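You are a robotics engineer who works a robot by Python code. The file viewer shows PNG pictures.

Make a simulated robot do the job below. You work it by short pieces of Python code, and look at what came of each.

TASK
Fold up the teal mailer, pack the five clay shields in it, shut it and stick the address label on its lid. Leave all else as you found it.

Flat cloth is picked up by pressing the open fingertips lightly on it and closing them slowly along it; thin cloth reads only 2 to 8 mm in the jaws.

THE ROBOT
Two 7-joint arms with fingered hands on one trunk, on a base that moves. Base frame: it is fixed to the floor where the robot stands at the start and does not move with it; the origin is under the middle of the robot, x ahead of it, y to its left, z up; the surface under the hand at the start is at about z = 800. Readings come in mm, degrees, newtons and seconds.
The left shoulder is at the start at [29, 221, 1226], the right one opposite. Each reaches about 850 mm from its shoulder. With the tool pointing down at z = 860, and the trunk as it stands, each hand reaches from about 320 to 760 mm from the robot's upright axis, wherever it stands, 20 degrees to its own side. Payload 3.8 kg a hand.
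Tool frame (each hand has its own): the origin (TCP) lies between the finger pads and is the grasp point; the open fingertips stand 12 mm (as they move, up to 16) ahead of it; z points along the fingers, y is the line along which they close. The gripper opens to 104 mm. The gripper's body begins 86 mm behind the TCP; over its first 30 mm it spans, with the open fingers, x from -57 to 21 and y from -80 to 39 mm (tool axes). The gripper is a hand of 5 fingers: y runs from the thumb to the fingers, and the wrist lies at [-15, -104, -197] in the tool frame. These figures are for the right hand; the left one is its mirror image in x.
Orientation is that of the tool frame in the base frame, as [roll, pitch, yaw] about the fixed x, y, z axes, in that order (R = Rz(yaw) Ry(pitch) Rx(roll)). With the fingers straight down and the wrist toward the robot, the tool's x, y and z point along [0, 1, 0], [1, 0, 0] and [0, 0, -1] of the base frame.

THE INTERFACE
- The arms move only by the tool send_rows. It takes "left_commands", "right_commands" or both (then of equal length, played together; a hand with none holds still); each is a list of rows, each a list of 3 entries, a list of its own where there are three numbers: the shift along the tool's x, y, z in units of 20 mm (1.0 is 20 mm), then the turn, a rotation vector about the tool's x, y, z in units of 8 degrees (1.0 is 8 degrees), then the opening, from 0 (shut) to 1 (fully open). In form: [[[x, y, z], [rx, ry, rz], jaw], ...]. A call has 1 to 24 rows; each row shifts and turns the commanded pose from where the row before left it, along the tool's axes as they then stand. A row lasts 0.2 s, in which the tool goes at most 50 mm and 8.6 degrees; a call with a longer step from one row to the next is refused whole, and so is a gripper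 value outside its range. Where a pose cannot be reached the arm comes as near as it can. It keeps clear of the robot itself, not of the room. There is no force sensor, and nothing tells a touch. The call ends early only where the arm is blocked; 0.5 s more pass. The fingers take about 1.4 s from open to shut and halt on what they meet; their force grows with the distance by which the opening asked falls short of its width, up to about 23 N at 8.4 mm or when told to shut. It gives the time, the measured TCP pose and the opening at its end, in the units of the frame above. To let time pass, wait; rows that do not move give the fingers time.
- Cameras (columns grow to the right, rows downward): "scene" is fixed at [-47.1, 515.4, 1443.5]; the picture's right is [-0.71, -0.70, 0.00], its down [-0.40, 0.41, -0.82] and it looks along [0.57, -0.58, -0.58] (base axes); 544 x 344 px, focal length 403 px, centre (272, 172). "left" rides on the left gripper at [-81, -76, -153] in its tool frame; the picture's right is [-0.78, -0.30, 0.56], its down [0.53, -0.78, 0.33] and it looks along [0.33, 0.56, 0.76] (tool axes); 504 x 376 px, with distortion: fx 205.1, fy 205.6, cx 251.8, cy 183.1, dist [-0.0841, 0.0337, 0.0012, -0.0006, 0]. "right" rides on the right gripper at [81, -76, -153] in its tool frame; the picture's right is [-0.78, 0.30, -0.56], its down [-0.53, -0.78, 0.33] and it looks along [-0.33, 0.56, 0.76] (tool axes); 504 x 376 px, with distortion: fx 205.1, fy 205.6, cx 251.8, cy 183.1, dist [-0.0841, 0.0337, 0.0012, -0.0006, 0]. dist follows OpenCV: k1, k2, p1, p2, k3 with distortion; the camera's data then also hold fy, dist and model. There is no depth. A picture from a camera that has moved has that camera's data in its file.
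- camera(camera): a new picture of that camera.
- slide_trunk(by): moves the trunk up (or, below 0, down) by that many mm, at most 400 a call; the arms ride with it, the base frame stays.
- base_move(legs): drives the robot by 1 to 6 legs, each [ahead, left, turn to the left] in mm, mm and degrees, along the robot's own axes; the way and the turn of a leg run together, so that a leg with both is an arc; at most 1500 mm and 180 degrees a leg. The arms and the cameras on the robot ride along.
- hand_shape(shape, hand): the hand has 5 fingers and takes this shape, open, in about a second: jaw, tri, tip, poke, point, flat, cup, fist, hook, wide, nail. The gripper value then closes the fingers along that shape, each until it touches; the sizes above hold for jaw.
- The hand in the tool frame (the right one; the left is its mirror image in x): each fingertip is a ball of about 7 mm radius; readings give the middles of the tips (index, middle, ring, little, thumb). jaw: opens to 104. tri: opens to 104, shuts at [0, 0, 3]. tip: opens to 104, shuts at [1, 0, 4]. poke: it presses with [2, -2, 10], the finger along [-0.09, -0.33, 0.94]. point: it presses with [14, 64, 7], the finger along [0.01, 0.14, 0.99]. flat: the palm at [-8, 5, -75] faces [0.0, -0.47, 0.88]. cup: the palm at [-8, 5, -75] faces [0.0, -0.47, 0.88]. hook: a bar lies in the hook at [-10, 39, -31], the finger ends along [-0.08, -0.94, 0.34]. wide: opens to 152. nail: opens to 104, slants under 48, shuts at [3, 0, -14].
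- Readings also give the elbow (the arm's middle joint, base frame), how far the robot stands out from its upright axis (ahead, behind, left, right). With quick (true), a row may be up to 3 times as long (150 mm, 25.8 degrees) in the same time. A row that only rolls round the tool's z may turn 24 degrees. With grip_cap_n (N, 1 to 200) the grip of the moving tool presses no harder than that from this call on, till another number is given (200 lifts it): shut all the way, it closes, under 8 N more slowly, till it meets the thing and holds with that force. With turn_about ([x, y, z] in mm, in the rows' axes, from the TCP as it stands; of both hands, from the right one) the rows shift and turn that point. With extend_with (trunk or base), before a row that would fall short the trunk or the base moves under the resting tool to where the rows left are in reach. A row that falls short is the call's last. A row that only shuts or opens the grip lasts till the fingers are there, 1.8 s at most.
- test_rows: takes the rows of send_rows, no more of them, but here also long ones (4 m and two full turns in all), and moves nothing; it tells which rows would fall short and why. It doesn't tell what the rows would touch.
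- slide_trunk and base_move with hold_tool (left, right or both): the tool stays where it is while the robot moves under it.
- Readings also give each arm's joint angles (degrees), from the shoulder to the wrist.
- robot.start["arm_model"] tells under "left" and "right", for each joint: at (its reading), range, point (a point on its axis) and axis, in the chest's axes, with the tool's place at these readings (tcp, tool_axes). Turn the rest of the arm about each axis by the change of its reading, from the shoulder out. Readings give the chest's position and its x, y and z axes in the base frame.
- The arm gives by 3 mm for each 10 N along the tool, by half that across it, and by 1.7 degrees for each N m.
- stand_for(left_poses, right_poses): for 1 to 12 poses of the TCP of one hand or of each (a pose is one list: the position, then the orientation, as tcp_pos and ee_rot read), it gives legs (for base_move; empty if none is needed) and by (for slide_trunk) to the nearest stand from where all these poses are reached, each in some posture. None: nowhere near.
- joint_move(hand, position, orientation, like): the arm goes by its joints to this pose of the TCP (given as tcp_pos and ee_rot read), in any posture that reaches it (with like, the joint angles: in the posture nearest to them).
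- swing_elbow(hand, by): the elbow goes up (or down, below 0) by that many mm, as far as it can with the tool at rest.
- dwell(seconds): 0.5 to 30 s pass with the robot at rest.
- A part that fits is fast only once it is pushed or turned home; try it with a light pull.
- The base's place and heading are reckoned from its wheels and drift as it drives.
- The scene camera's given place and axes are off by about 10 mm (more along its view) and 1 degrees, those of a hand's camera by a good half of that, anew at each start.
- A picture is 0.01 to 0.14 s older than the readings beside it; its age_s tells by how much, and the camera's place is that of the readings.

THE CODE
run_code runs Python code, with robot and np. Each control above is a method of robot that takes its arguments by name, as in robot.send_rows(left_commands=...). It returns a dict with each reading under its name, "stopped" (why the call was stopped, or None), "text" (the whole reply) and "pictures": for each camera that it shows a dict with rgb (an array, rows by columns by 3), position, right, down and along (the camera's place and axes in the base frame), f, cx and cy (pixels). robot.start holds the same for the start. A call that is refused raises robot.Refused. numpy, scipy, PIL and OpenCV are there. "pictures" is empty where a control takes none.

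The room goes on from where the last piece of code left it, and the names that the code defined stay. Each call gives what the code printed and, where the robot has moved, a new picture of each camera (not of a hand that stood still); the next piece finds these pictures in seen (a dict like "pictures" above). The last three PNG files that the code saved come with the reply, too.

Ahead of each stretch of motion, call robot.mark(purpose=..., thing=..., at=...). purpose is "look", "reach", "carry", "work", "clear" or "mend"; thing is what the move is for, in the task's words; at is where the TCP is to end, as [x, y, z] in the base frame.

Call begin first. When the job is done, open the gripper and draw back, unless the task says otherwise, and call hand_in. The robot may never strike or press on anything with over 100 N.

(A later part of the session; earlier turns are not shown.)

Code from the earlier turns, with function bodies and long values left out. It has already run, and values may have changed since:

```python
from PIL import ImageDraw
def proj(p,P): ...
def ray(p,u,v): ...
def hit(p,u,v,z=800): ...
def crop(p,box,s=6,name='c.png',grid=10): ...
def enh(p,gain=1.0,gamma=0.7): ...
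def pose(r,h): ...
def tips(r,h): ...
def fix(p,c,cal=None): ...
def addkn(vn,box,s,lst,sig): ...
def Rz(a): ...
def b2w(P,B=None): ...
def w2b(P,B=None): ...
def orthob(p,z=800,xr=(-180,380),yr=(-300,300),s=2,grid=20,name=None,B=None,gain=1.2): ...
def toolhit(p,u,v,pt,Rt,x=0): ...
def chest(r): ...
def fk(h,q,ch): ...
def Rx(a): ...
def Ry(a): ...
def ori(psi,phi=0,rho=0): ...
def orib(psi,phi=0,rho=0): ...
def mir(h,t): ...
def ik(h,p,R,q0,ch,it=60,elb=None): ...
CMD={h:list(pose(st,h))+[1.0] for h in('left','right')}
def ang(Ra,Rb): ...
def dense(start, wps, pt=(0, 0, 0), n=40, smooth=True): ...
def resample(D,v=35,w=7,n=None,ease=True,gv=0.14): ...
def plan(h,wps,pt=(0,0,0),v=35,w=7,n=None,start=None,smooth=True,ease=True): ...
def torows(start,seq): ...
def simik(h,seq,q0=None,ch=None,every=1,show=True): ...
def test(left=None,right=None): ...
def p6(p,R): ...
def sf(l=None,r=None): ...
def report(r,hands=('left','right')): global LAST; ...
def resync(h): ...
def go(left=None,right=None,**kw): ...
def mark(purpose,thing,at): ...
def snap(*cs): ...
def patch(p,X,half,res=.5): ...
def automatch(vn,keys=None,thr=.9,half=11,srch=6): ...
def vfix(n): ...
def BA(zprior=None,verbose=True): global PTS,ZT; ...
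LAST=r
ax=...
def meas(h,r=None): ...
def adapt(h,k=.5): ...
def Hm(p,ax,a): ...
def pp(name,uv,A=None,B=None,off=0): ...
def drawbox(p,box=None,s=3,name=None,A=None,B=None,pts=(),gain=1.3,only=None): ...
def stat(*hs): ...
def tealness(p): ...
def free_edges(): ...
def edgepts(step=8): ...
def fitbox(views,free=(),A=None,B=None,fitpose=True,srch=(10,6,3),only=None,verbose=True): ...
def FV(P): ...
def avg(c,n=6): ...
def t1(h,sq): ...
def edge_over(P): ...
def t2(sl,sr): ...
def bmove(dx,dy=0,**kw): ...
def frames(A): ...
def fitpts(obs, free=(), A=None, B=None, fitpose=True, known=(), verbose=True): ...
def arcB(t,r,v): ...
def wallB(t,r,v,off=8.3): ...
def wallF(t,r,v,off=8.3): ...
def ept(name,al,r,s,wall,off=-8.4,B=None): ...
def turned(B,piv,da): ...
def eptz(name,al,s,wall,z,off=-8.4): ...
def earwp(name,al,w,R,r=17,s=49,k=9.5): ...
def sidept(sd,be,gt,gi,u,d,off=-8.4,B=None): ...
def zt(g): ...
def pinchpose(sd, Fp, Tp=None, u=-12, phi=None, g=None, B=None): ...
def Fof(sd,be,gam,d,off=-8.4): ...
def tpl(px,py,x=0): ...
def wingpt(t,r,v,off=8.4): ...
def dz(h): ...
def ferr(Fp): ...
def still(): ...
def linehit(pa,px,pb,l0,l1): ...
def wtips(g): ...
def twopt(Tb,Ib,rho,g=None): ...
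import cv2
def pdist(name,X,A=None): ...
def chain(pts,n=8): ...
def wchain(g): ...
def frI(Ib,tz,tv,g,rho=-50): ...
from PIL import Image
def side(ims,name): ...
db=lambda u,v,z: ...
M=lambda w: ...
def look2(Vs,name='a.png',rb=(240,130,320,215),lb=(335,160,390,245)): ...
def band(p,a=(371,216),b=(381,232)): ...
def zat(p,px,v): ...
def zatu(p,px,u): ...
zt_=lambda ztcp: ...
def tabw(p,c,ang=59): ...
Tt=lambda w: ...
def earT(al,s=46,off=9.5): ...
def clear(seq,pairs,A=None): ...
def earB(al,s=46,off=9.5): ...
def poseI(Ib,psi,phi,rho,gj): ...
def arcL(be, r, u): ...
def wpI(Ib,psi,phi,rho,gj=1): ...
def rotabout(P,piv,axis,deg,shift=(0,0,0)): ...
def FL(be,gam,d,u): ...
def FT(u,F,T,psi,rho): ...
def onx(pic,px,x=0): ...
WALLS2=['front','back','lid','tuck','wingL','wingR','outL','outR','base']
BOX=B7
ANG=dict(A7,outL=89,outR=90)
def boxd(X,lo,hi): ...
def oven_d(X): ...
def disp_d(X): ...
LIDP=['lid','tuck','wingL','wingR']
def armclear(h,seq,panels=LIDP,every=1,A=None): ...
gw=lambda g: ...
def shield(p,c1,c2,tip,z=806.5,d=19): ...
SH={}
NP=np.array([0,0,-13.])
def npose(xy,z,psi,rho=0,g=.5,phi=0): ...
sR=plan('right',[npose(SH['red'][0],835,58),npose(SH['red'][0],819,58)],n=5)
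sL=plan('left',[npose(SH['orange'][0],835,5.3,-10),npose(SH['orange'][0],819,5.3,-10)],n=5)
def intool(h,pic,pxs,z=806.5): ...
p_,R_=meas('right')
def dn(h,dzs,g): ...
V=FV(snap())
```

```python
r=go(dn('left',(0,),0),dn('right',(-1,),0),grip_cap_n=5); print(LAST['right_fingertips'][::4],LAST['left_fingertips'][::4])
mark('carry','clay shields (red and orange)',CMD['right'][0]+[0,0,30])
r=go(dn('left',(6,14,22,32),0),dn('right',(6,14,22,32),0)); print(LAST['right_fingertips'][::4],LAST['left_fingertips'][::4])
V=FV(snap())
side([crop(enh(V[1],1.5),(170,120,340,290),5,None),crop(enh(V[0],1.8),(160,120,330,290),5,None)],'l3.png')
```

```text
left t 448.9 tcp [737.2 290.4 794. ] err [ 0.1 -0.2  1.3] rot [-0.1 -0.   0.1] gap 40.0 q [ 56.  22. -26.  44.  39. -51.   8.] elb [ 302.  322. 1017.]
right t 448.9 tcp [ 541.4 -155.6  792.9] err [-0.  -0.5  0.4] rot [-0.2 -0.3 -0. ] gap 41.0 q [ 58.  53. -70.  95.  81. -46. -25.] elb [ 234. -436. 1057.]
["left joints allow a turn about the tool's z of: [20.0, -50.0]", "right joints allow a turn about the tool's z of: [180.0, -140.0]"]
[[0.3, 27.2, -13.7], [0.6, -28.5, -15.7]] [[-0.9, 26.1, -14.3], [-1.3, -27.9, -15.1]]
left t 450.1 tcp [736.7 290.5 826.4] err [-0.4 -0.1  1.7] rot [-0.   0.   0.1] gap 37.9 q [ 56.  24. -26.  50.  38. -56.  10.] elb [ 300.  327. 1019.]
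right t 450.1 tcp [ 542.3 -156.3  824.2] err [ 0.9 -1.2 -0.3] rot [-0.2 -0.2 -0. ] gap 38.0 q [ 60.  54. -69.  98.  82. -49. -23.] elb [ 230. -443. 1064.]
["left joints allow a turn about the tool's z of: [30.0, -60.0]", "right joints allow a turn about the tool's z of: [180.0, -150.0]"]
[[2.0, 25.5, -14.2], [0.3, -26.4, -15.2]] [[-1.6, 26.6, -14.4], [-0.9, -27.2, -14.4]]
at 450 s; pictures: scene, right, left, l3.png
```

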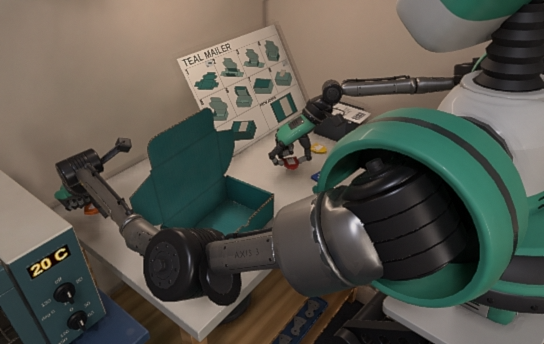

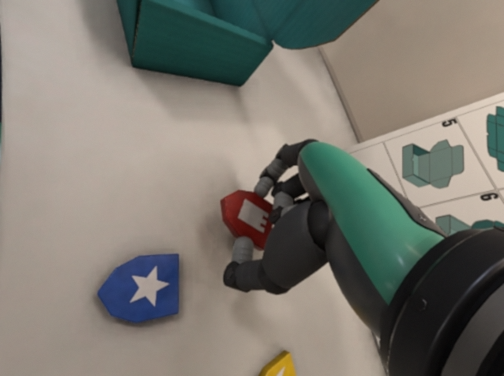

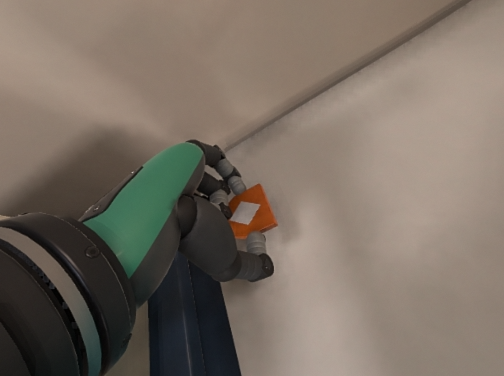

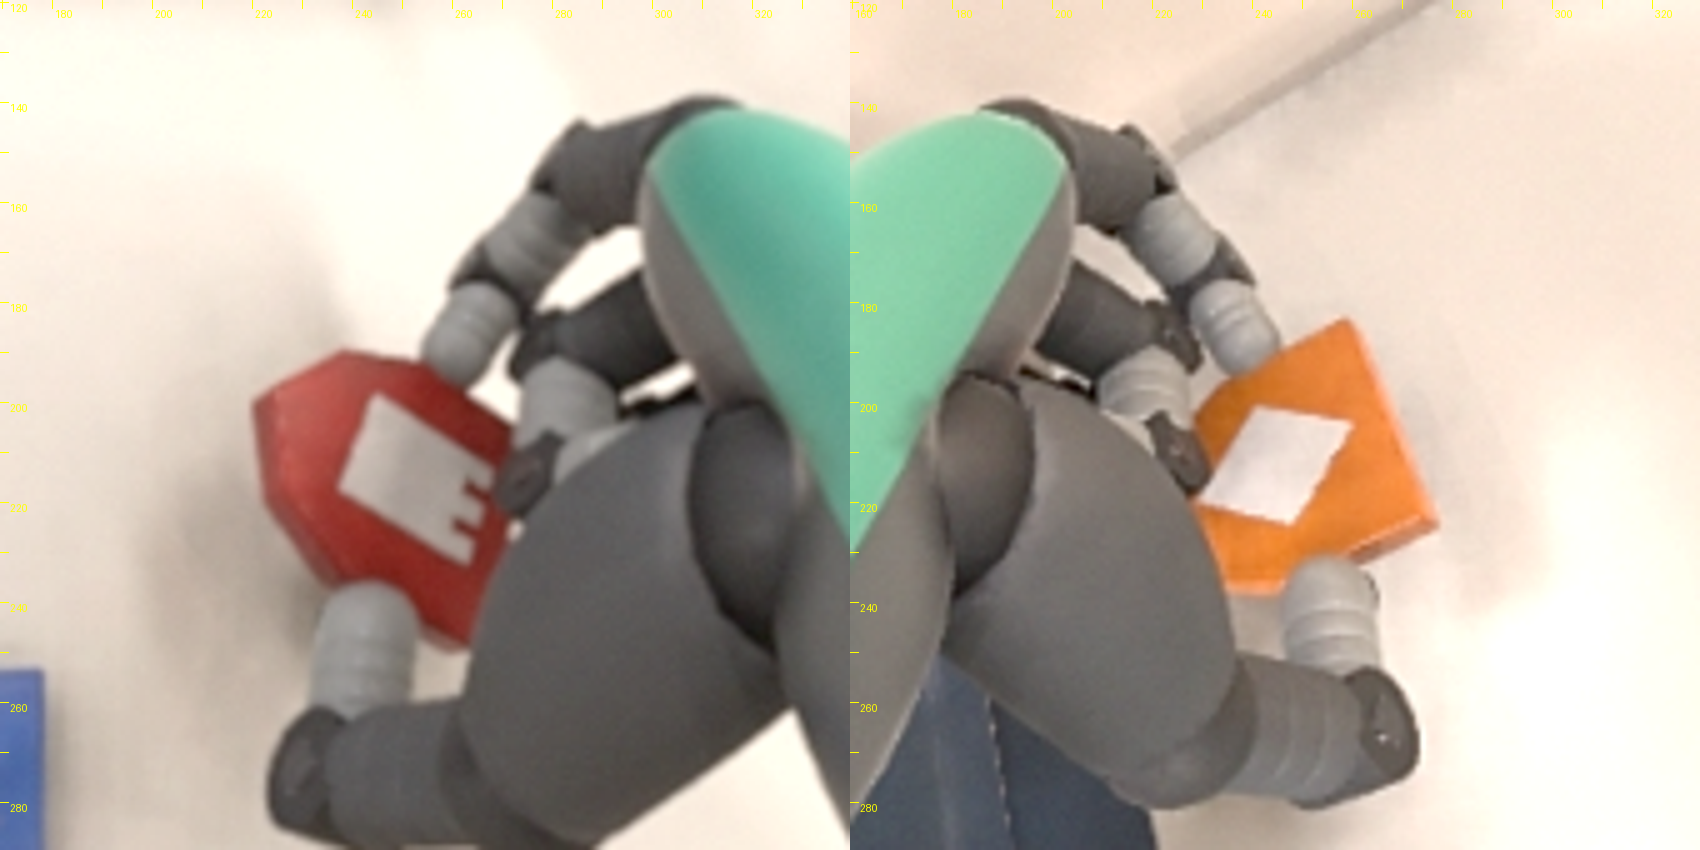

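```python
def caps(pts,n=5):
    pts=np.array(pts,float); return np.vstack([np.linspace(pts[i],pts[i+1],n) for i in range(len(pts)-1)])
HN=np.vstack([caps([(0,-32,-14,7.5),(0,-53,-23,9.5),(0,-47,-65,15),(0,-50,-100,18)]),caps([(0,31,-14,7.5),(2,43,-24,8),(5,53,-47,9),(10,29,-78,11)]),
 caps([(-10,7,-29,8),(-10,37,-26,8.5),(-8,30,-78,10)]),caps([(-26,3,-36,8),(-26,33,-32,8.5),(-27,28,-76,10)]),caps([(-40,0,-44,7),(-42,25,-42,8),(-46,22,-75,11),(-46,-25,-100,14)])])
SP=np.array([(-19,-20.5),(7,-20.5),(20,-13),(31,0),(20,13),(7,20.5),(-19,20.5)],float)
def handb(h,u,v,psi,rho=0):
    R=ori(psi,0,rho); H=HN*[1 if h=='right' else -1,1,1,1]
    return np.array([u,v,812.])+(H[:,:3]-[0,0,-14])@R.T,H[:,3]
def shp(u,v,psi,sg=1):
    c,s=np.cos(np.radians(psi)),np.sin(np.radians(psi)); x=np.array([-s,c]); y=np.array([c,s]); return np.array([u,v])+sg*SP[:,:1]*x+SP[:,1:]*y
def wallclear(h,u,v,psi,rho=0):
    X,r_=handb(h,u,v,psi,rho); hz=np.maximum(X[:,2]-871,0); lean=np.minimum(X[:,2]-802,68)*.05
    d=np.minimum.reduce([np.hypot(np.maximum(X[:,0]+65.2+lean,0),hz),65.2+lean*.6-X[:,0],np.hypot(np.maximum(100-abs(X[:,1]),0),hz)])
    return (d-r_).min()
def polyd(P,Q):
    P32=P.astype(np.float32); Qs=np.vstack([np.linspace(Q[i],Q[(i+1)%len(Q)],4,endpoint=False) for i in range(len(Q))])
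    return min(-cv2.pointPolygonTest(P32,(float(a),float(b)),True) for a,b in Qs)
def feas(h,psis,rho=0,sg=1):
    out=[]
    for psi in psis:
        for u in range(-44,45,3):
            for v in range(-81,82,3):
                P=shp(u,v,psi,sg)
                if abs(P[:,0]).max()>61.5 or abs(P[:,1]).max()>96.5: continue
                c=wallclear(h,u,v,psi,rho)
                if c>=4: out.append((u,v,psi,c))
    return np.array(out)
FR=feas('right',range(-40,141,10)); FLt=feas('left',range(-100,31,10),-10); FG=feas('right',range(-50,91,10),0,-1)
print(len(FR),len(FLt),len(FG))
import matplotlib; matplotlib.use('Agg'); import matplotlib.pyplot as plt
fig,ax=plt.subplots(1,3,figsize=(18,5))
for a,F in zip(ax,(FR,FLt,FG)):
    s=a.scatter(-F[:,1]+np.random.rand(len(F))*2,F[:,0]+np.random.rand(len(F))*2,c=F[:,2],s=6,cmap='jet'); a.set_xlim(-100,100); a.set_ylim(-65,65); plt.colorbar(s,ax=a)
fig.savefig('f.png')
```

```text
2969 1700 2598
Traceback (most recent call last):
  File "code213", line 31, in <module>
    import matplotlib; matplotlib.use('Agg'); import matplotlib.pyplot as plt
    ^^^^^^^^^^^^^^^^^
ModuleNotFoundError: No module named 'matplotlib'
at 450 s; pictures: none, as the robot has not moved
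```

```python
import time
def sdist(P,X): # signed distance (approx, convex) of points X to polygon P
    E=np.roll(P,-1,0)-P; N=np.c_[E[:,1],-E[:,0]]; N/=np.linalg.norm(N,axis=1)[:,None]; N*=np.sign(((P-P.mean(0))*N).sum(1))[:,None]
    return ((X[:,None,:]-P)*N).sum(2).max(1)
def dens(P): return np.vstack([np.linspace(P[i],P[(i+1)%len(P)],3,endpoint=False) for i in range(len(P))])
ORD=[('right',0,1),('left',-10,1),('right',0,1),('right',0,1),('right',0,-1)]
def score(x,ORD=ORD,full=False):
    cs=[];Ps=[]
    for (h,rho,sg),(u,v,psi) in zip(ORD,x.reshape(-1,3)):
        P=shp(u,v,psi,sg); c=[wallclear(h,u,v,psi,rho)-1,65.2-abs(P[:,0]).max(),100-abs(P[:,1]).max()]
        X,r_=handb(h,u,v,psi,rho); lo=X[:,2]-r_<822; X=X[lo]; r_=r_[lo]; D=dens(P)
        for Q,DQ in Ps:
            c.append(min(sdist(Q,D).min(),sdist(P,DQ).min())); c.append((np.hypot(np.maximum(sdist(Q,X[:,:2]),0),X[:,2]-809.8)-r_).min()+1)
        Ps.append((P,D)); cs.append(min(c))
    return cs if full else min(cs)+.08*np.mean(np.minimum(cs,8))
rng=np.random.default_rng(0); FS=[FR,FLt,FR,FR,FG]; LIM=[(-20,125),(-90,10),(-20,125),(-20,125),(-50,90)]
t0=time.time(); res=[]
while time.time()-t0<100:
    x=np.array([F[rng.integers(len(F)),:3] for F in FS]); s=score(x)
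    for it in range(2500):
        y=x.copy(); k=rng.integers(5)
        if it<1200 and rng.random()<.5: y[k]=FS[k][rng.integers(len(FS[k])),:3]
        else: y[k]+=rng.normal(0,1,3)*[3,3,6]*rng.choice([.3,1,2])
        y[k,2]=np.clip(y[k,2],*LIM[k]); s2=score(y)
        if s2>s-rng.exponential(.5*(1-it/2500)**2+1e-3): x,s=y,s2
    res.append((s,x))
res.sort(key=lambda a:-a[0])
for s,x in res[:6]: print(round(s,1),x.round().tolist(),np.round(score(x,full=True),1))
print(len(res))
```

```text
-0.2 [[4.0, -3.0, 94.0], [-41.0, 29.0, -90.0], [4.0, -3.0, 93.0], [4.0, -3.0, 94.0], [1.0, 70.0, 9.0]] [ 0.9  5.3 -0.3 -0.4  4. ]
-1.2 [[-0.0, 60.0, -20.0], [0.0, -59.0, -16.0], [-3.0, 6.0, 125.0], [-3.0, 6.0, 125.0], [-3.0, 6.0, -50.0]] [ 5.4  5.2  2.8 -0.1 -1.4]
-1.8 [[-7.0, 22.0, 107.0], [-16.0, -38.0, -87.0], [-8.0, 22.0, 108.0], [-8.0, 20.0, 107.0], [-16.0, -37.0, 90.0]] [ 8.4 -1.5 -0.9 -1.8 -1.8]
-3.4 [[7.0, -16.0, 30.0], [11.0, 30.0, -24.0], [7.0, -16.0, 29.0], [-36.0, 41.0, 107.0], [11.0, 34.0, 21.0]] [ 6.5 -3.3 -0.5 -0.8 -3.4]
-4.0 [[-15.0, 41.0, 49.0], [2.0, -79.0, 0.0], [-15.0, 41.0, 50.0], [3.0, -9.0, 73.0], [1.0, -9.0, 81.0]] [ 5.7  1.9 -0.1  0.8 -4.1]
-4.1 [[0.0, -44.0, 125.0], [-28.0, 4.0, -83.0], [1.0, -46.0, 125.0], [-25.0, 5.0, 103.0], [3.0, 57.0, 24.0]] [ 0.1  1.  -1.6 -4.1  7. ]
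8
at 450 s; pictures: none, as the robot has not moved
```

```python
def dens(P): return np.vstack([np.linspace(P[i],P[(i+1)%len(P)],3,endpoint=False) for i in range(len(P))]+[P.mean(0)[None]])
x=np.array([(12,0,90),(0,-76,-10),(-31,32,90),(-31,-32,90),(0,74,10)],float); print(np.round(score(x,full=True),1))
s=score(x)
for it in range(9000):
    y=x.copy()
    for k in rng.choice(5,rng.integers(1,3),replace=False): y[k]+=rng.normal(0,1,3)*[1.5,1.5,3]*rng.choice([.3,1,2]); y[k,2]=np.clip(y[k,2],*LIM[k])
    s2=score(y)
    if s2>s-rng.exponential(.15*(1-it/9000)**2+1e-3): x,s=y,s2
print(x.round(1),np.round(score(x,full=True),1)); LAY=x
im=Image.new('RGB',(880,600),'white'); d=ImageDraw.Draw(im); T=lambda P:[(440-4*b,300-4*a) for a,b in P]
d.polygon(T([(65,100),(65,-100),(-65,-100),(-65,100)]),outline='black')
for (h,rho,sg),(u,v,psi),c in zip(ORD,x,('red','orange','blue','gold','green')):
    d.polygon(T(shp(u,v,psi,sg)),fill=c)
for (h,rho,sg),(u,v,psi),c in zip(ORD,x,('red','orange','blue','gold','green')):
    X,r_=handb(h,u,v,psi,rho)
    for p,rr in zip(X,r_):
        if p[2]-rr<873: (a,b),=T([p[:2]]); d.ellipse([a-4*rr,b-4*rr,a+4*rr,b+4*rr],outline=c)
im.save('f.png')
```

```text
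[-5.8  1.7  2.1  2.1 -0.2]
[[  5.8   2.4  85.9]
 [  0.9 -73.9 -11.5]
 [-33.7  36.3  70.4]
 [-32.3 -33.7  95.9]
 [  0.7  75.5   0.6]] [2.  3.4 2.  2.  2.7]
at 450 s; pictures: f.png
```

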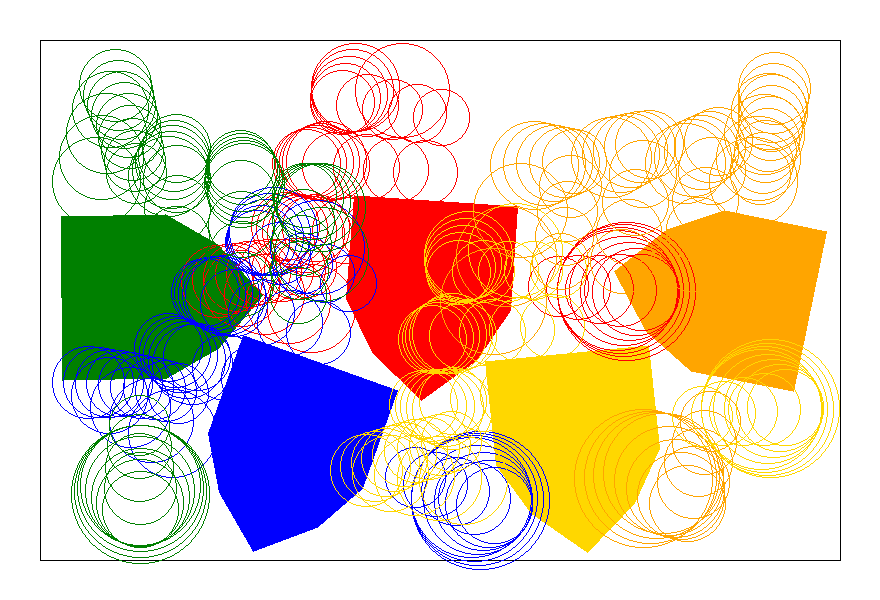

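```python
def bp(u,v,ztip,psi,rho=0,g=0):
    R=orib(psi,0,rho); return (b2w((u,v,ztip))-R@np.array([0,0,-14.]),R,g)
for h,a in (('right',(-10,0,85)),('left',(0,-66,-16,-10)),('left',(0,-66,-22,-10)),('right',(0,66,15)),('right',(0,66,-15))): print(a,wallclear(h,*a).round(1))
wR=[(np.array([530,-130,872]),ori(66),0),bp(-22,-135,902,68),bp(-14,-35,903,82),bp(-10,0,875,85),bp(-10,0,830,85)]
sR=plan('right',wR,v=30,w=6)
armclear('right',sR,every=2)
wL=[(np.array([732,303,880]),ori(4,0,-10),0),(np.array([700,320,945]),ori(-2,0,-10),0),(np.array([620,332,985]),ori(-10,0,-10),0),(np.array([520,334,985]),ori(-14,0,-10),0),(np.array([445,290,955]),ori(-14,0,-10),0)]
sL=plan('left',wL,v=30,w=6)
armclear('left',sL,every=2); print(len(sL),len(sR)); t2(sL,sR)
```

```text
(-10, 0, 85) 18.5
(0, -66, -16, -10) 6.1
(0, -66, -22, -10) 5.9
(0, 66, 15) 5.5
(0, 66, -15) 5.0
0 [ 539. -151.  838.] e0.0 q [ 61.  54. -68.  99.  84. -51. -24.] [((113, 'wingR'), 'fing'), ((116, 'wingR'), 'body'), ((156, 'disp'), 'wrist')]
2 [ 526. -116.  877.] e0.0 q [ 65.  52. -67. 101.  87. -57. -27.] [((87, 'wingR'), 'fing'), ((90, 'wingR'), 'body'), ((133, 'wingR'), 'th')]
4 [512. -61. 885.] e0.0 q [ 67.  45. -69. 101.  86. -60. -27.] [((42, 'wingR'), 'fing'), ((49, 'wingR'), 'body'), ((98, 'wingR'), 'wrist')]
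6 [502.  -5. 888.] e0.0 q [ 69.  36. -71.  98.  85. -62. -27.] [((36, 'wingR'), 'fing'), ((37, 'wingR'), 'body'), ((69, 'wingR'), 'wrist')]
8 [494.  51. 889.] e0.0 q [ 71.  26. -72.  92.  86. -64. -31.] [((33, 'lid'), 'body'), ((33, 'lid'), 'fing'), ((53, 'wingR'), 'wrist')]
10 [488. 106. 881.] e0.0 q [ 72.  16. -74.  83.  87. -65. -37.] [((27, 'lid'), 'body'), ((29, 'lid'), 'fing'), ((39, 'lid'), 'wrist')]
12 [487. 122. 830.] e0.0 q [ 68.  12. -76.  76.  86. -61. -42.] [((22, 'lid'), 'body'), ((24, 'lid'), 'fing'), ((32, 'lid'), 'wrist')]
13 [487. 122. 816.] e0.0 q [ 67.  12. -77.  75.  85. -60. -44.] [((21, 'lid'), 'body'), ((23, 'lid'), 'fing'), ((31, 'lid'), 'wrist')]
0 [737. 294. 839.] e0.0 q [ 58.  25. -26.  51.  39. -58.  10.] [((32, 'wingL'), 'fore'), ((55, 'oven'), 'wrist'), ((72, 'oven'), 'body')]
2 [728. 307. 897.] e0.0 q [ 59.  29. -24.  58.  42. -66.   8.] [((28, 'oven'), 'fore'), ((48, 'oven'), 'wrist'), ((56, 'oven'), 'body')]
4 [698. 320. 947.] e0.0 q [ 58.  34. -21.  68.  48. -74.   6.] [((32, 'oven'), 'fore'), ((38, 'oven'), 'body'), ((41, 'oven'), 'wrist')]
6 [649. 330. 979.] e0.0 q [ 52.  41. -16.  81.  55. -81.   5.] [((38, 'oven'), 'body'), ((46, 'oven'), 'wrist'), ((48, 'oven'), 'fing')]
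8 [590. 333. 985.] e0.0 q [ 41.  48.  -9.  95.  62. -83.   5.] [((36, 'oven'), 'body'), ((41, 'oven'), 'fing'), ((43, 'oven'), 'wrist')]
10 [530. 334. 985.] e0.0 q [ 25.  54.   2. 108.  68. -83.   7.] [((27, 'wingL'), 'fing'), ((31, 'oven'), 'body'), ((37, 'wingL'), 'th')]
12 [476. 317. 973.] e0.0 q [  8.  55.  15. 121.  69. -83.  10.] [((27, 'oven'), 'body'), ((35, 'oven'), 'wrist'), ((44, 'oven'), 'fing')]
14 [445. 290. 955.] e0.0 q [ -0.  51.  19. 130.  65. -82.  13.] [((42, 'oven'), 'body'), ((53, 'oven'), 'wrist'), ((66, 'oven'), 'fing')]
15 14
15 ['every row is in reach']
at 450 s; pictures: scene
```

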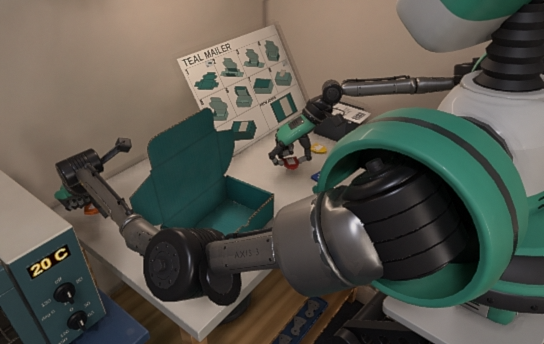

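```python
sR2=sR+[bp(-10,0,z,85) for z in (820,814,811.3)]
sL=plan('left',wL,n=len(sR2))
mark('carry','red clay shield',sR2[-1][0])
r=go(sL,sR2); print(dz('right'),tips(LAST,'right')[[0,4]].round(1),LAST['right_fingertips'][::4],LAST['left_fingertips'][::4])
V=FV(snap())
side([crop(enh(V[1],2.2),(100,60,360,320),4,None),crop(enh(V[0],1.8),(160,20,420,280),4,None)],'l3.png')
```

```text
left t 453.9 tcp [447.8 289.5 956. ] err [ 2.8 -0.5  1. ] rot [ 0.  -0.3 -0.1] gap 37.9 q [ -1.  51.  19. 130.  65. -82.  13.] elb [ 83. 452. 994.]
right t 453.9 tcp [488.4 120.7 796.3] err [ 1.5 -1.1 -1. ] rot [-0.1 -0.1 -0.2] gap 37.7 q [ 66.  11. -78.  73.  85. -58. -45.] elb [ 328. -245. 1031.]
["left joints allow a turn about the tool's z of: [190.0, -140.0]", "right joints allow a turn about the tool's z of: [150.0, -50.0]"]
-0.7265760157023351 [[483.4 145.8 810.5]
 [489.7  93.4 811.3]] [[2.0, 25.5, -14.2], [1.9, -27.3, -15.0]] [[-1.6, 26.6, -14.4], [-0.9, -27.2, -14.4]]
at 454 s; pictures: scene, right, left
```

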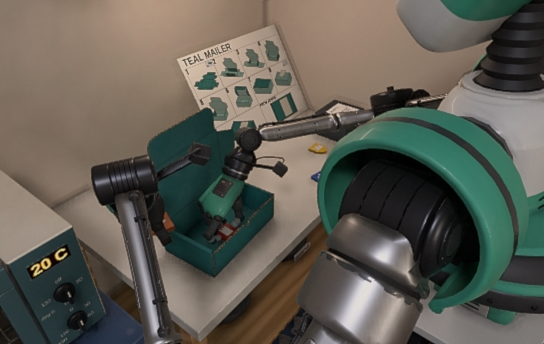

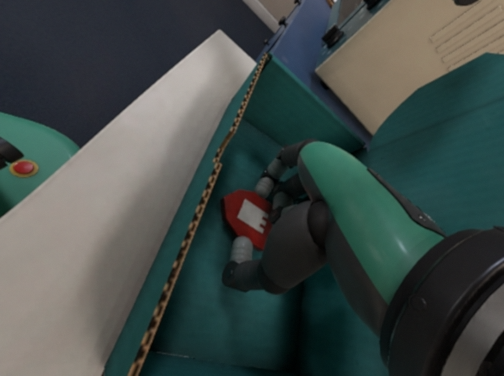

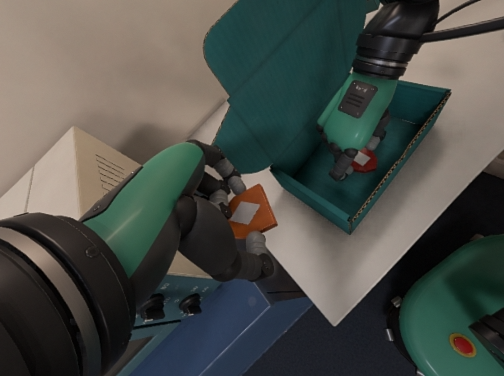

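```python
mark('clear','red clay shield',CMD['right'][0]+[0,0,90])
r=go(None,dn('right',(0,),.46))
def wp(xy,ztip,psi,rho=0,g=0):
    R=ori(psi,0,rho); return (np.array([xy[0],xy[1],ztip])-R@np.array([0,0,-14.]),R,g)
gB=np.array([468.2,-193.8])
wR=[bp(-10,0,865,85,0,.46),bp(-16,-45,900,82,0,.46),bp(-40,-170,898,77,0,.46),wp(gB+[0,12],850,86,0,.46),wp(gB,819,86,0,.46)]
sR=plan('right',wR,v=36,w=6)
wL=[bp(-62,110,935,-22,-10),bp(-32,0,915,-18,-10),bp(-8,-58,900,-16,-10),bp(0,-66,885,-16,-10)]
sL=[tuple(CMD['left'])]*4+plan('left',wL,v=32,w=6)
armclear('left',sL,every=2); print(len(sL),len(sR))
for a,b in zip(sL,sR): print(a[0].round(),(a[0]+a[1]@[-81,-76,-153]).round(),b[0].round())
t2(sL,sR)
```

```text
left t 455.2 tcp [448.1 289.7 956.2] err [ 3.1 -0.3  1.2] rot [-0.  -0.2 -0.3] gap 37.9 q [ -0.  51.  18. 130.  65. -82.  13.] elb [ 80. 455. 996.]
right t 455.2 tcp [488.7 120.9 796.2] err [ 1.8 -0.9 -1.1] rot [-0.1 -0.1 -0.2] gap 47.7 q [ 66.  11. -78.  73.  85. -58. -45.] elb [ 327. -247. 1028.]
["right joints allow a turn about the tool's z of: [150.0, -50.0]"]
0 [445. 290. 955.] e0.0 q [ -0.  51.  19. 130.  65. -82.  13.] [((42, 'oven'), 'body'), ((53, 'oven'), 'wrist'), ((66, 'oven'), 'fing')]
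2 [445. 290. 955.] e0.0 q [ -0.  51.  19. 130.  65. -82.  13.] [((42, 'oven'), 'body'), ((53, 'oven'), 'wrist'), ((66, 'oven'), 'fing')]
4 [437. 280. 949.] e0.0 q [ -3.  50.  19. 133.  63. -82.  15.] [((54, 'oven'), 'body'), ((63, 'oven'), 'wrist'), ((71, 'wingL'), 'fing')]
6 [414. 232. 926.] e0.0 q [ -6.  48.  12. 141.  52. -80.  25.] [((80, 'wingL'), 'fing'), ((89, 'wingL'), 'body'), ((112, 'oven'), 'wrist')]
8 [425. 178. 913.] e0.0 q [  5.  47.  -7. 141.  40. -82.  36.] [((80, 'wingL'), 'fing'), ((86, 'wingL'), 'body'), ((126, 'lid'), 'th')]
10 [456. 129. 904.] e0.0 q [ 19.  39. -22. 134.  31. -86.  41.] [((60, 'lid'), 'fing'), ((66, 'lid'), 'body'), ((105, 'lid'), 'th')]
12 [486.  81. 894.] e0.0 q [ 27.  30. -32. 126.  23. -88.  44.] [((41, 'lid'), 'fing'), ((47, 'lid'), 'body'), ((85, 'lid'), 'th')]
14 [510.  57. 871.] e0.0 q [ 30.  25. -36. 118.  19. -84.  45.] [((22, 'lid'), 'fing'), ((27, 'lid'), 'body'), ((65, 'lid'), 'th')]
15 13
[445. 290. 955.] [ 358.  257. 1120.] [487. 122. 815.]
[445. 290. 955.] [ 358.  257. 1120.] [487. 122. 850.]
[445. 290. 955.] [ 358.  257. 1120.] [489. 102. 877.]
[445. 290. 955.] [ 358.  257. 1120.] [490.  69. 886.]
[437. 280. 949.] [ 350.  246. 1114.] [491.  34. 886.]
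[423. 257. 937.] [ 337.  221. 1102.] [492.  -1. 885.]
[414. 232. 926.] [ 330.  194. 1091.] [492. -36. 884.]
[414. 204. 918.] [ 330.  164. 1083.] [491. -71. 882.]
[425. 178. 913.] [ 342.  136. 1077.] [ 485. -105.  875.]
[440. 153. 909.] [ 357.  111. 1073.] [ 477. -137.  864.]
[456. 129. 904.] [ 374.   85. 1069.] [ 470. -168.  848.]
[471. 105. 899.] [ 390.   60. 1064.] [ 468. -189.  822.]
[486.  81. 894.] [ 406.   34. 1059.] [ 468. -194.  805.]
15 ['every row is in reach']
at 455 s; pictures: scene, right
```

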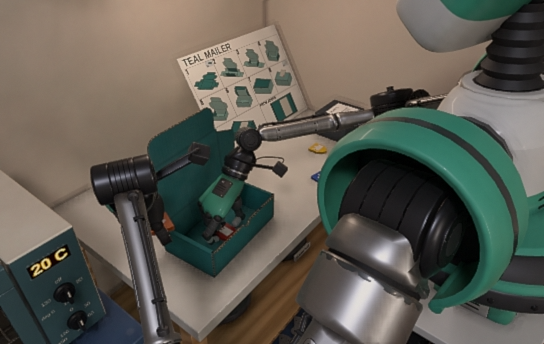

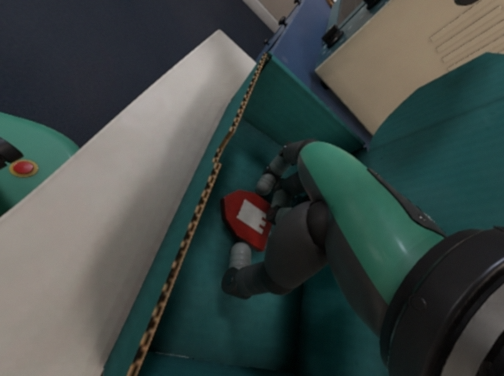

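```python
wL=[bp(-40,70,930,-21,-10),bp(-10,-52,903,-16,-10),bp(0,-66,882,-16,-10)]
sL=[tuple(CMD['left'])]*4+plan('left',wL,v=30,w=6)
sR=dn('right',(7,),.46); sR+=plan('right',wR,v=36,w=6,start=sR[-1])
armclear('left',sL,every=3)
mark('reach','blue clay shield',sR[-1][0])
r=go(sL,sR)
V=FV(snap())
A9,B9=fitbox(V,('front','back','lid'),ANG,BOX,srch=(6,4,3),only=WALLS2)
side([crop(enh(V[1],1.5),(170,120,340,290),5,None),drawbox(V[0],(150,40,420,310),4,None,A9,B9,gain=2,pts=[b2w((0,-66,812))])],'l3.png')
```

```text
0 [445. 290. 955.] e0.0 q [ -0.  51.  19. 130.  65. -82.  13.] [((42, 'oven'), 'body'), ((53, 'oven'), 'wrist'), ((66, 'oven'), 'fing')]
3 [445. 290. 955.] e0.0 q [ -0.  51.  19. 130.  65. -82.  13.] [((42, 'oven'), 'body'), ((53, 'oven'), 'wrist'), ((66, 'oven'), 'fing')]
6 [443. 226. 930.] e0.0 q [  4.  50.   4. 135.  53. -80.  27.] [((54, 'wingL'), 'fing'), ((64, 'wingL'), 'body'), ((100, 'wingL'), 'th')]
9 [450. 148. 909.] e0.0 q [ 16.  43. -18. 136.  36. -84.  40.] [((62, 'lid'), 'fing'), ((67, 'lid'), 'body'), ((108, 'lid'), 'th')]
12 [490.  78. 895.] e0.0 q [ 28.  30. -33. 125.  23. -88.  45.] [((38, 'lid'), 'fing'), ((44, 'lid'), 'body'), ((82, 'lid'), 'th')]
14 [510.  57. 868.] e0.0 q [ 30.  26. -37. 118.  19. -84.  45.] [((21, 'lid'), 'fing'), ((27, 'lid'), 'body'), ((65, 'lid'), 'th')]
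left t 458.7 tcp [510.1  56.8 867.8] err [ 0.1 -0.1 -0.4] rot [-0.2  0.1 -0.3] gap 37.6 q [ 28.  25. -36. 118.  19. -84.  44.] elb [197. 333. 930.]
right t 458.7 tcp [ 469.5 -193.9  804.9] err [ 1.3 -0.1 -0.1] rot [-0.1 -0.2 -0. ] gap 47.9 q [ 54.  62. -66. 100. 101. -58. -62.] elb [ 201. -468. 1076.]
["left joints allow a turn about the tool's z of: [220.0, -50.0]", "right joints allow a turn about the tool's z of: [190.0, -140.0]"]
n [73, 122, 137] med 0.60 c [495.8 122.8] a 11.47 {'front': np.float64(86.6), 'back': np.float64(88.7), 'lid': np.float64(-3.8)}
at 459 s; pictures: scene, right, left, l3.png
```

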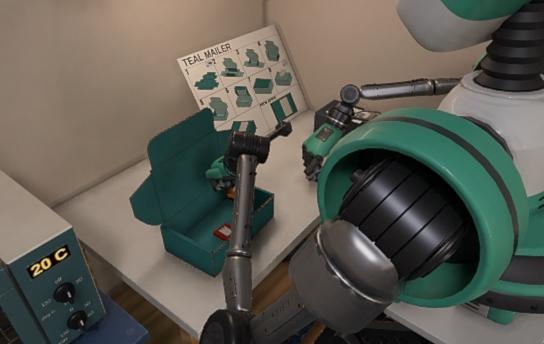

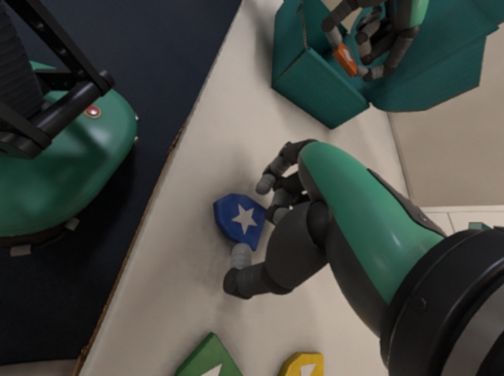

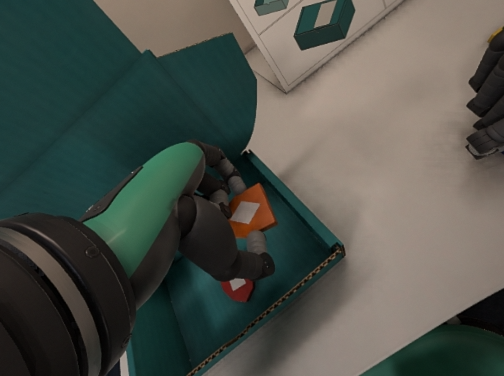

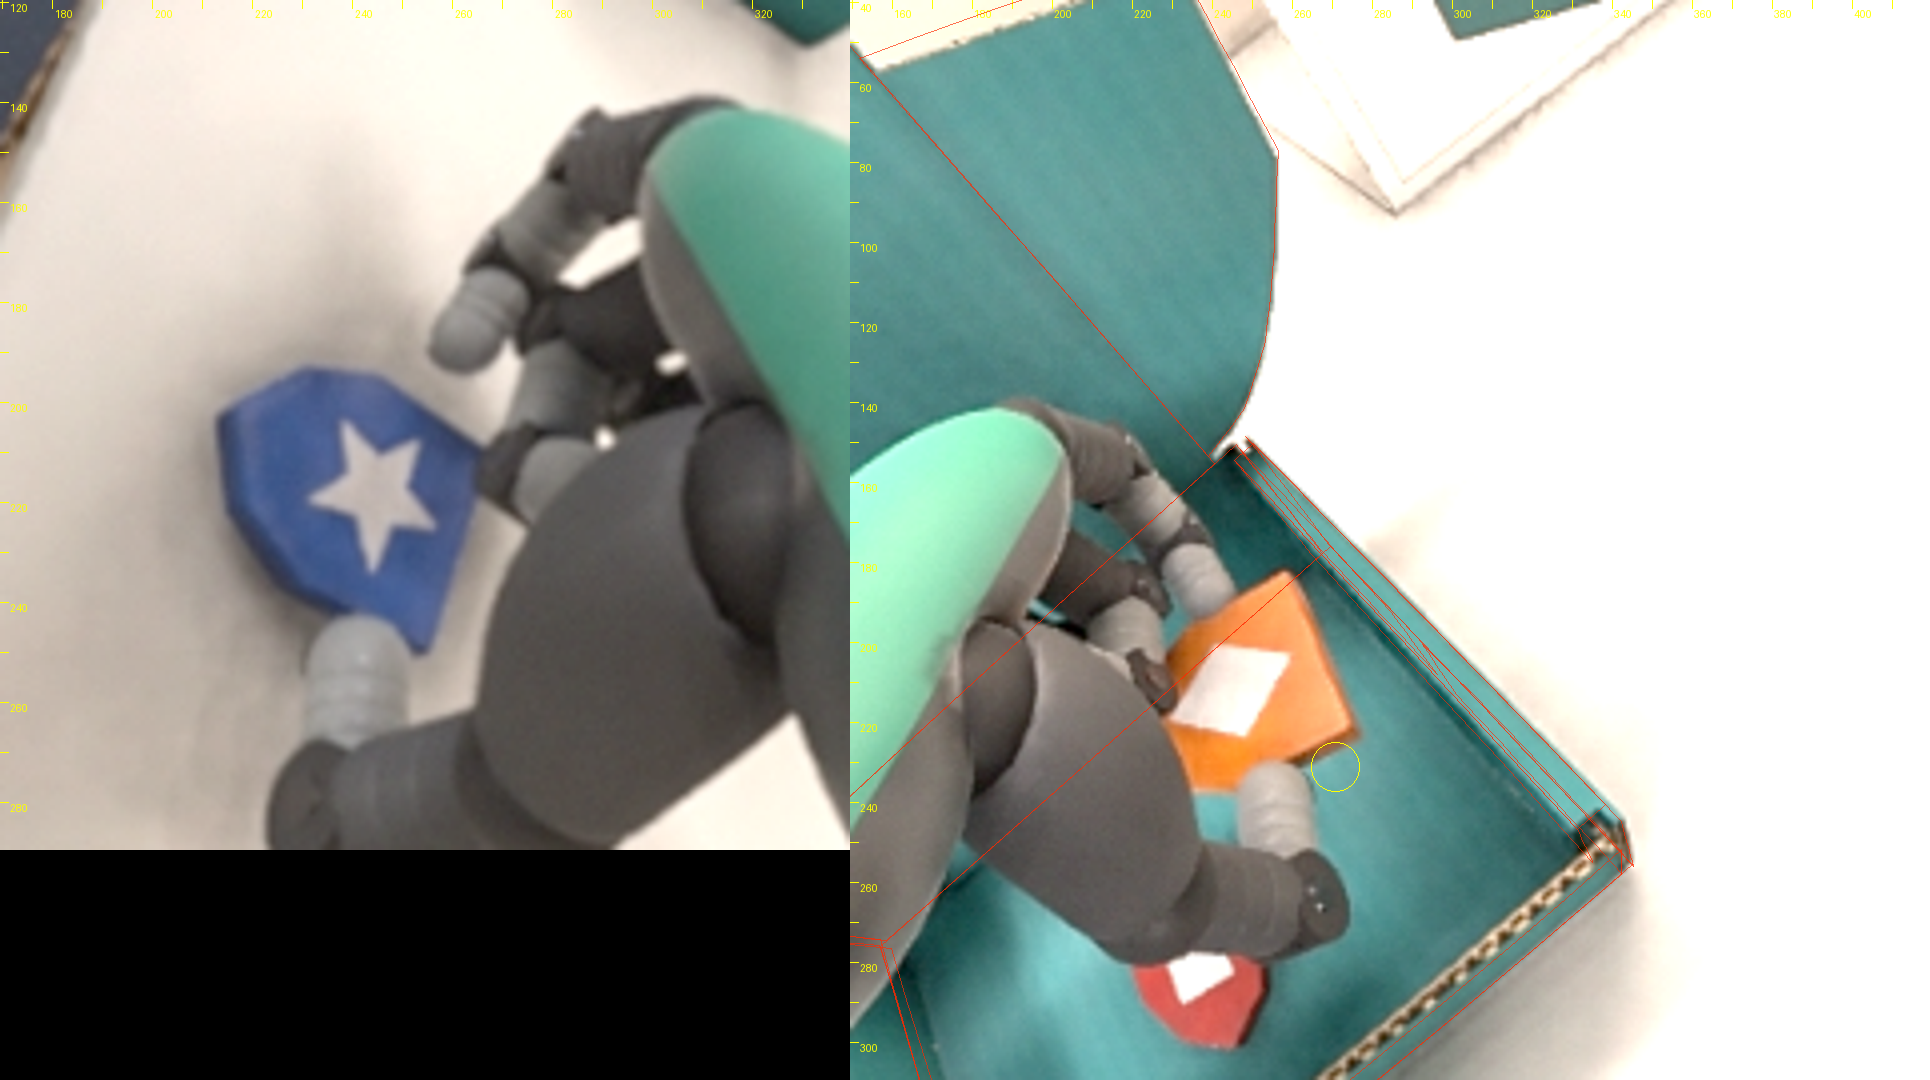

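```python
BOX=B9; ANG=dict(ANG,**{k:A9[k] for k in('front','back','lid')})
sL=plan('left',[bp(.5,-65,830,-16,-10)],n=3,ease=False)+[bp(.5,-65,z,-16,-10) for z in (820,814,811.8)]
p_,R_,_=CMD['right']; p_=p_+R_@[0,1.5,0]
sR=[(p_+[0,0,z],R_,.46) for z in (-2,-6,-10,-12.5)]
mark('carry','orange clay shield',sL[-1][0])
r=go(sL,sR); print(dz('left'),dz('right'),tips(LAST,'right')[[0,4]].round(1),tips(LAST,'left')[[0,4]].round(1))
V=FV(snap())
side([crop(enh(V[1],1.5),(170,120,340,290),5,None),crop(enh(V[0],2.2),(140,100,340,300),4,None)],'l3.png')
```

```text
left t 460.3 tcp [509.4  56.5 798.2] err [ 0.4 -0.3  0.2] rot [-0.2  0.   0.1] gap 37.6 q [ 23.  26. -38. 112.  14. -72.  44.] elb [170. 328. 919.]
right t 460.3 tcp [ 469.8 -192.4  794.5] err [ 1.5 -0.1  2. ] rot [-0.1 -0.4 -0. ] gap 47.9 q [ 53.  61. -66.  99. 101. -57. -63.] elb [ 202. -464. 1067.]
["left joints allow a turn about the tool's z of: [210.0, -80.0]", "right joints allow a turn about the tool's z of: [150.0, -140.0]"]
-0.7809178821329397 1.4767998073826902 [[ 471.4 -160.7  808.7]
 [ 466.  -223.9  808.6]] [[535.8  55.2 811.2]
 [483.7  59.3 812.8]]
at 460 s; pictures: scene, right, left, l3.png
```

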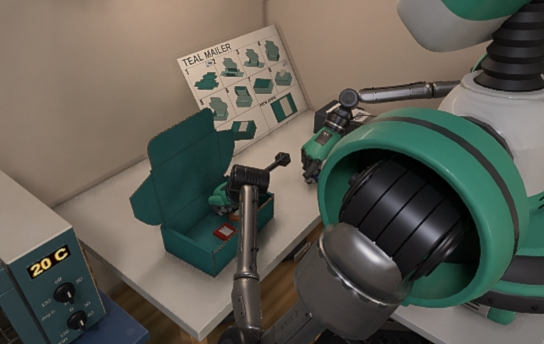

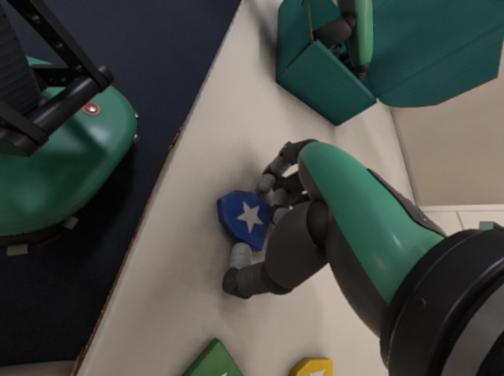

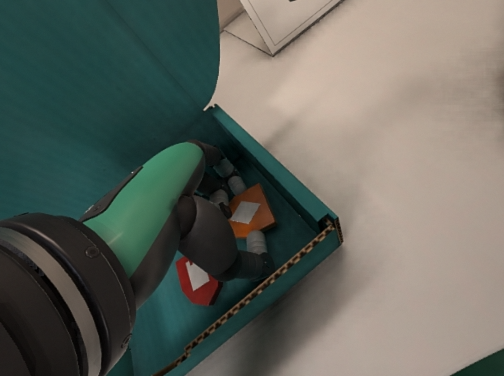

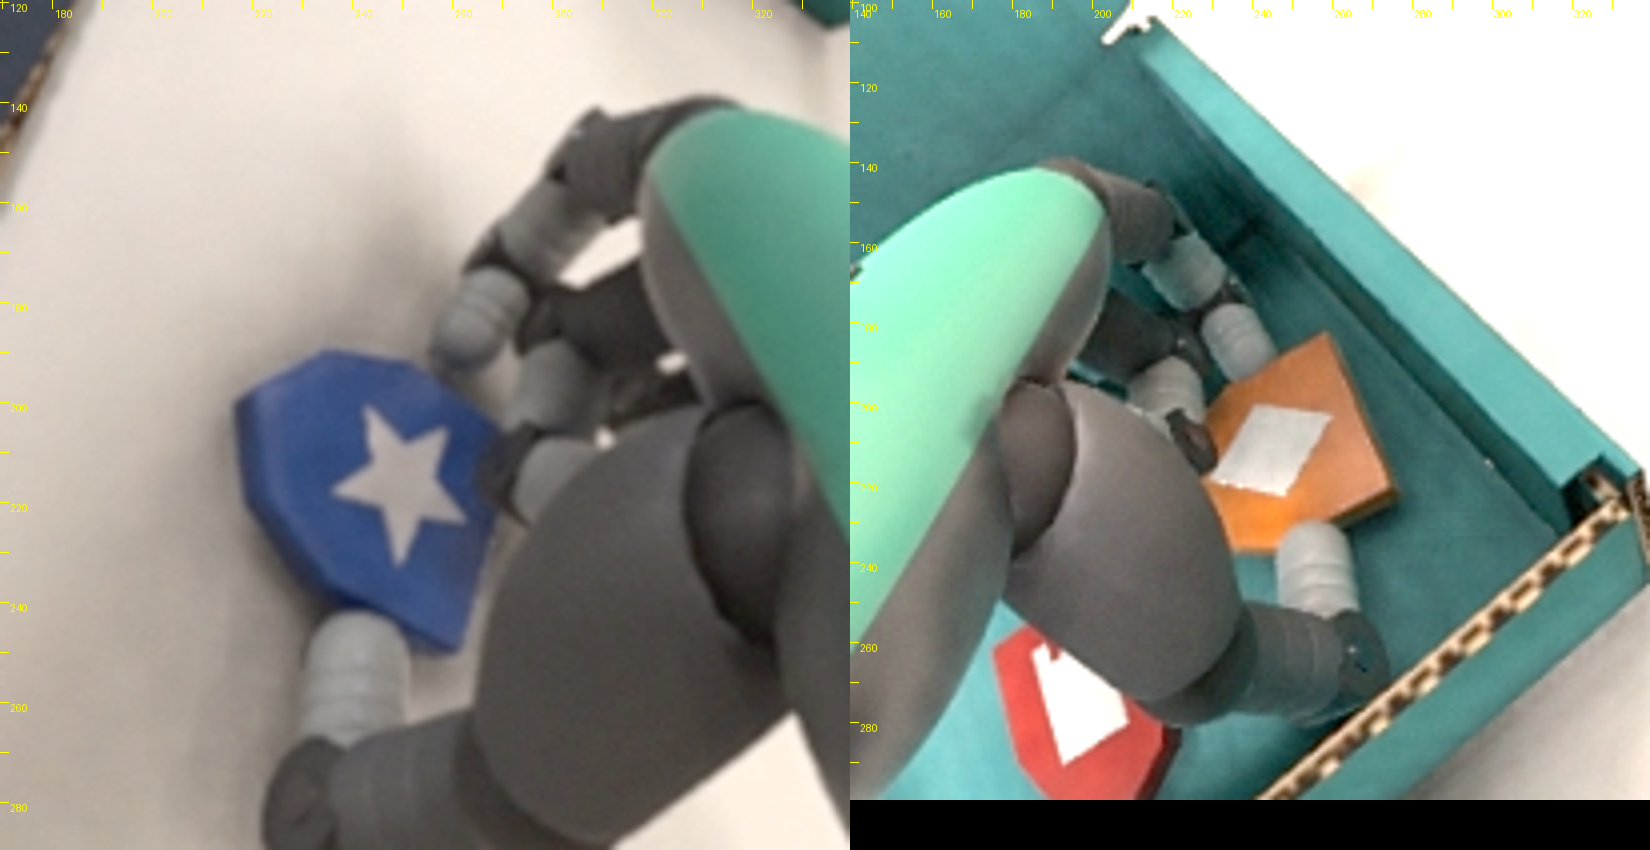

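```python
mark('reach','blue clay shield',CMD['right'][0])
r=go(dn('left',(0,),.46),dn('right',(0,),0),grip_cap_n=5); print(LAST['right_fingertips'][::4])
wL=[bp(0,-65,835,-16,-10,.46),bp(-2,-62,890,-16,-12,.46),(b2w((-30,20,915)),orib(-8,0,-30),.46),(b2w((-35,140,935)),orib(5,0,-62),.46),(b2w((-5,200,950)),orib(14,0,-85),.46)]
sL=dn('left',(7,),.46); sL+=plan('left',wL,v=36,w=7.5,start=sL[-1])
armclear('left',sL,panels=LIDP+['front','topL','topR'],every=1)
wR=[wp((472,-180),875,86),bp(-25,-140,903,82),bp(-14,-35,903,85),bp(-11,1,875,85),bp(-11,1,836,85)]
sR=dn('right',(6,14,22,32),0); sR+=plan('right',wR,v=27,w=6,start=sR[-1])+[bp(-11,1,z,85) for z in (826,820.5,818)]
print(len(sL),len(sR))
for a,b in zip(sL+[sL[-1]]*9,sR): print(a[0].round(),(a[0]+a[1]@[-81,-76,-153]).round(),b[0].round(),(b[0]+b[1]@[81,-76,-153]).round())
t2(sL,sR)
```

```text
left t 461.6 tcp [509.4  56.6 798.7] err [ 0.4 -0.2  0.7] rot [-0.2  0.   0.1] gap 47.2 q [ 23.  26. -38. 112.  14. -72.  44.] elb [171. 334. 919.]
right t 461.6 tcp [ 468.7 -192.4  793.3] err [ 0.4 -0.1  0.8] rot [ 0.1 -0.4  0.1] gap 38.6 q [ 53.  61. -66.  99. 101. -57. -63.] elb [ 202. -464. 1067.]
["left joints allow a turn about the tool's z of: [210.0, -80.0]", "right joints allow a turn about the tool's z of: [150.0, -140.0]"]
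[[2.4, 26.0, -14.7], [2.3, -27.0, -15.2]]
0 [509.  57. 805.] e0.0 q [ 24.  26. -38. 112.  15. -74.  44.] [((16, 'lid'), 'fing'), ((19, 'front'), 'wrist'), ((21, 'lid'), 'body')]
1 [508.  57. 823.] e0.0 q [ 25.  26. -37. 114.  16. -77.  44.] [((15, 'topR'), 'fing'), ((23, 'front'), 'th'), ((23, 'lid'), 'body')]
2 [507.  58. 858.] e0.0 q [ 27.  26. -35. 118.  19. -81.  44.] [((12, 'topR'), 'fing'), ((25, 'front'), 'th'), ((27, 'lid'), 'body')]
3 [502.  64. 886.] e0.0 q [ 26.  27. -31. 122.  23. -83.  46.] [((23, 'topR'), 'fing'), ((25, 'front'), 'th'), ((33, 'lid'), 'body')]
4 [485.  91. 901.] e0.0 q [ 19.  31. -23. 128.  29. -80.  48.] [((26, 'front'), 'th'), ((38, 'lid'), 'fing'), ((46, 'lid'), 'body')]
5 [469. 121. 911.] e0.0 q [ 10.  36. -13. 133.  35. -76.  48.] [((30, 'front'), 'th'), ((50, 'lid'), 'fing'), ((57, 'lid'), 'body')]
6 [458. 149. 918.] e0.0 q [  0.  38.  -2. 136.  43. -69.  48.] [((36, 'front'), 'th'), ((37, 'topL'), 'fing'), ((65, 'wingL'), 'body')]
7 [449. 175. 923.] e0.0 q [-10.  38.   8. 136.  51. -62.  45.] [((26, 'topL'), 'fing'), ((40, 'front'), 'th'), ((73, 'wingL'), 'body')]
8 [442. 201. 927.] e0.0 q [-18.  35.  17. 136.  60. -56.  40.] [((28, 'topL'), 'fing'), ((44, 'front'), 'th'), ((81, 'wingL'), 'body')]
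9 [436. 226. 930.] e0.0 q [-23.  32.  24. 134.  71. -53.  34.] [((42, 'topL'), 'fing'), ((47, 'topL'), 'th'), ((68, 'oven'), 'body')]
10 [434. 249. 934.] e0.0 q [-25.  29.  28. 131.  80. -51.  29.] [((47, 'oven'), 'body'), ((55, 'topL'), 'th'), ((60, 'topL'), 'fing')]
11 [435. 271. 939.] e0.0 q [-26.  25.  31. 127.  89. -50.  23.] [((31, 'oven'), 'body'), ((44, 'oven'), 'fing'), ((65, 'oven'), 'wrist')]
12 [439. 291. 943.] e0.0 q [-24.  22.  33. 123.  96. -50.  19.] [((18, 'oven'), 'body'), ((26, 'oven'), 'fing'), ((60, 'oven'), 'wrist')]
13 [446. 309. 948.] e0.0 q [-22.  19.  34. 119. 102. -50.  16.] [((7, 'oven'), 'body'), ((11, 'oven'), 'fing'), ((55, 'oven'), 'wrist')]
14 [451. 318. 950.] e0.0 q [-20.  17.  34. 117. 104. -50.  15.] [((1, 'oven'), 'fing'), ((2, 'oven'), 'body'), ((51, 'oven'), 'wrist')]
15 23
[509.  57. 805.] [429.  10. 970.] [ 468. -192.  798.] [ 382. -262.  952.]
[508.  57. 823.] [429.  10. 988.] [ 468. -192.  806.] [ 382. -262.  960.]
[507.  58. 858.] [ 428.   14. 1024.] [ 468. -192.  814.] [ 382. -262.  968.]
[502.  64. 886.] [ 423.   31. 1055.] [ 468. -192.  824.] [ 382. -262.  978.]
[485.  91. 901.] [ 408.   72. 1073.] [ 469. -190.  838.] [ 383. -260.  991.]
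[469. 121. 911.] [ 393.  115. 1084.] [ 472. -179.  861.] [ 386. -250. 1014.]
[458. 149. 918.] [ 380.  159. 1090.] [ 478. -156.  872.] [ 394. -229. 1025.]
[449. 175. 923.] [ 367.  201. 1091.] [ 484. -131.  878.] [ 401. -205. 1031.]
[442. 201. 927.] [ 354.  243. 1089.] [ 489. -105.  883.] [ 408. -181. 1036.]
[436. 226. 930.] [ 343.  282. 1085.] [494. -79. 886.] [ 414. -156. 1039.]
[434. 249. 934.] [ 334.  319. 1079.] [497. -53. 888.] [ 419. -131. 1041.]
[435. 271. 939.] [ 326.  351. 1071.] [499. -26. 889.] [ 422. -106. 1042.]
[439. 291. 943.] [ 321.  380. 1061.] [498.   1. 889.] [ 423.  -81. 1042.]
[446. 309. 948.] [ 320.  405. 1050.] [496.  27. 889.] [ 422.  -55. 1042.]
[451. 318. 950.] [ 320.  416. 1044.] [493.  54. 889.] [ 420.  -30. 1042.]
[451. 318. 950.] [ 320.  416. 1044.] [490.  80. 889.] [ 417.   -4. 1042.]
[451. 318. 950.] [ 320.  416. 1044.] [487. 105. 882.] [ 415.   20. 1035.]
[451. 318. 950.] [ 320.  416. 1044.] [485. 122. 862.] [ 413.   37. 1015.]
[451. 318. 950.] [ 320.  416. 1044.] [485. 122. 835.] [413.  37. 988.]
[451. 318. 950.] [ 320.  416. 1044.] [485. 122. 822.] [413.  37. 975.]
[451. 318. 950.] [ 320.  416. 1044.] [485. 122. 812.] [413.  37. 965.]
[451. 318. 950.] [ 320.  416. 1044.] [485. 122. 806.] [413.  37. 959.]
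[451. 318. 950.] [ 320.  416. 1044.] [485. 122. 804.] [413.  37. 957.]
23 ['every row is in reach']
at 462 s; pictures: scene, right, left
```

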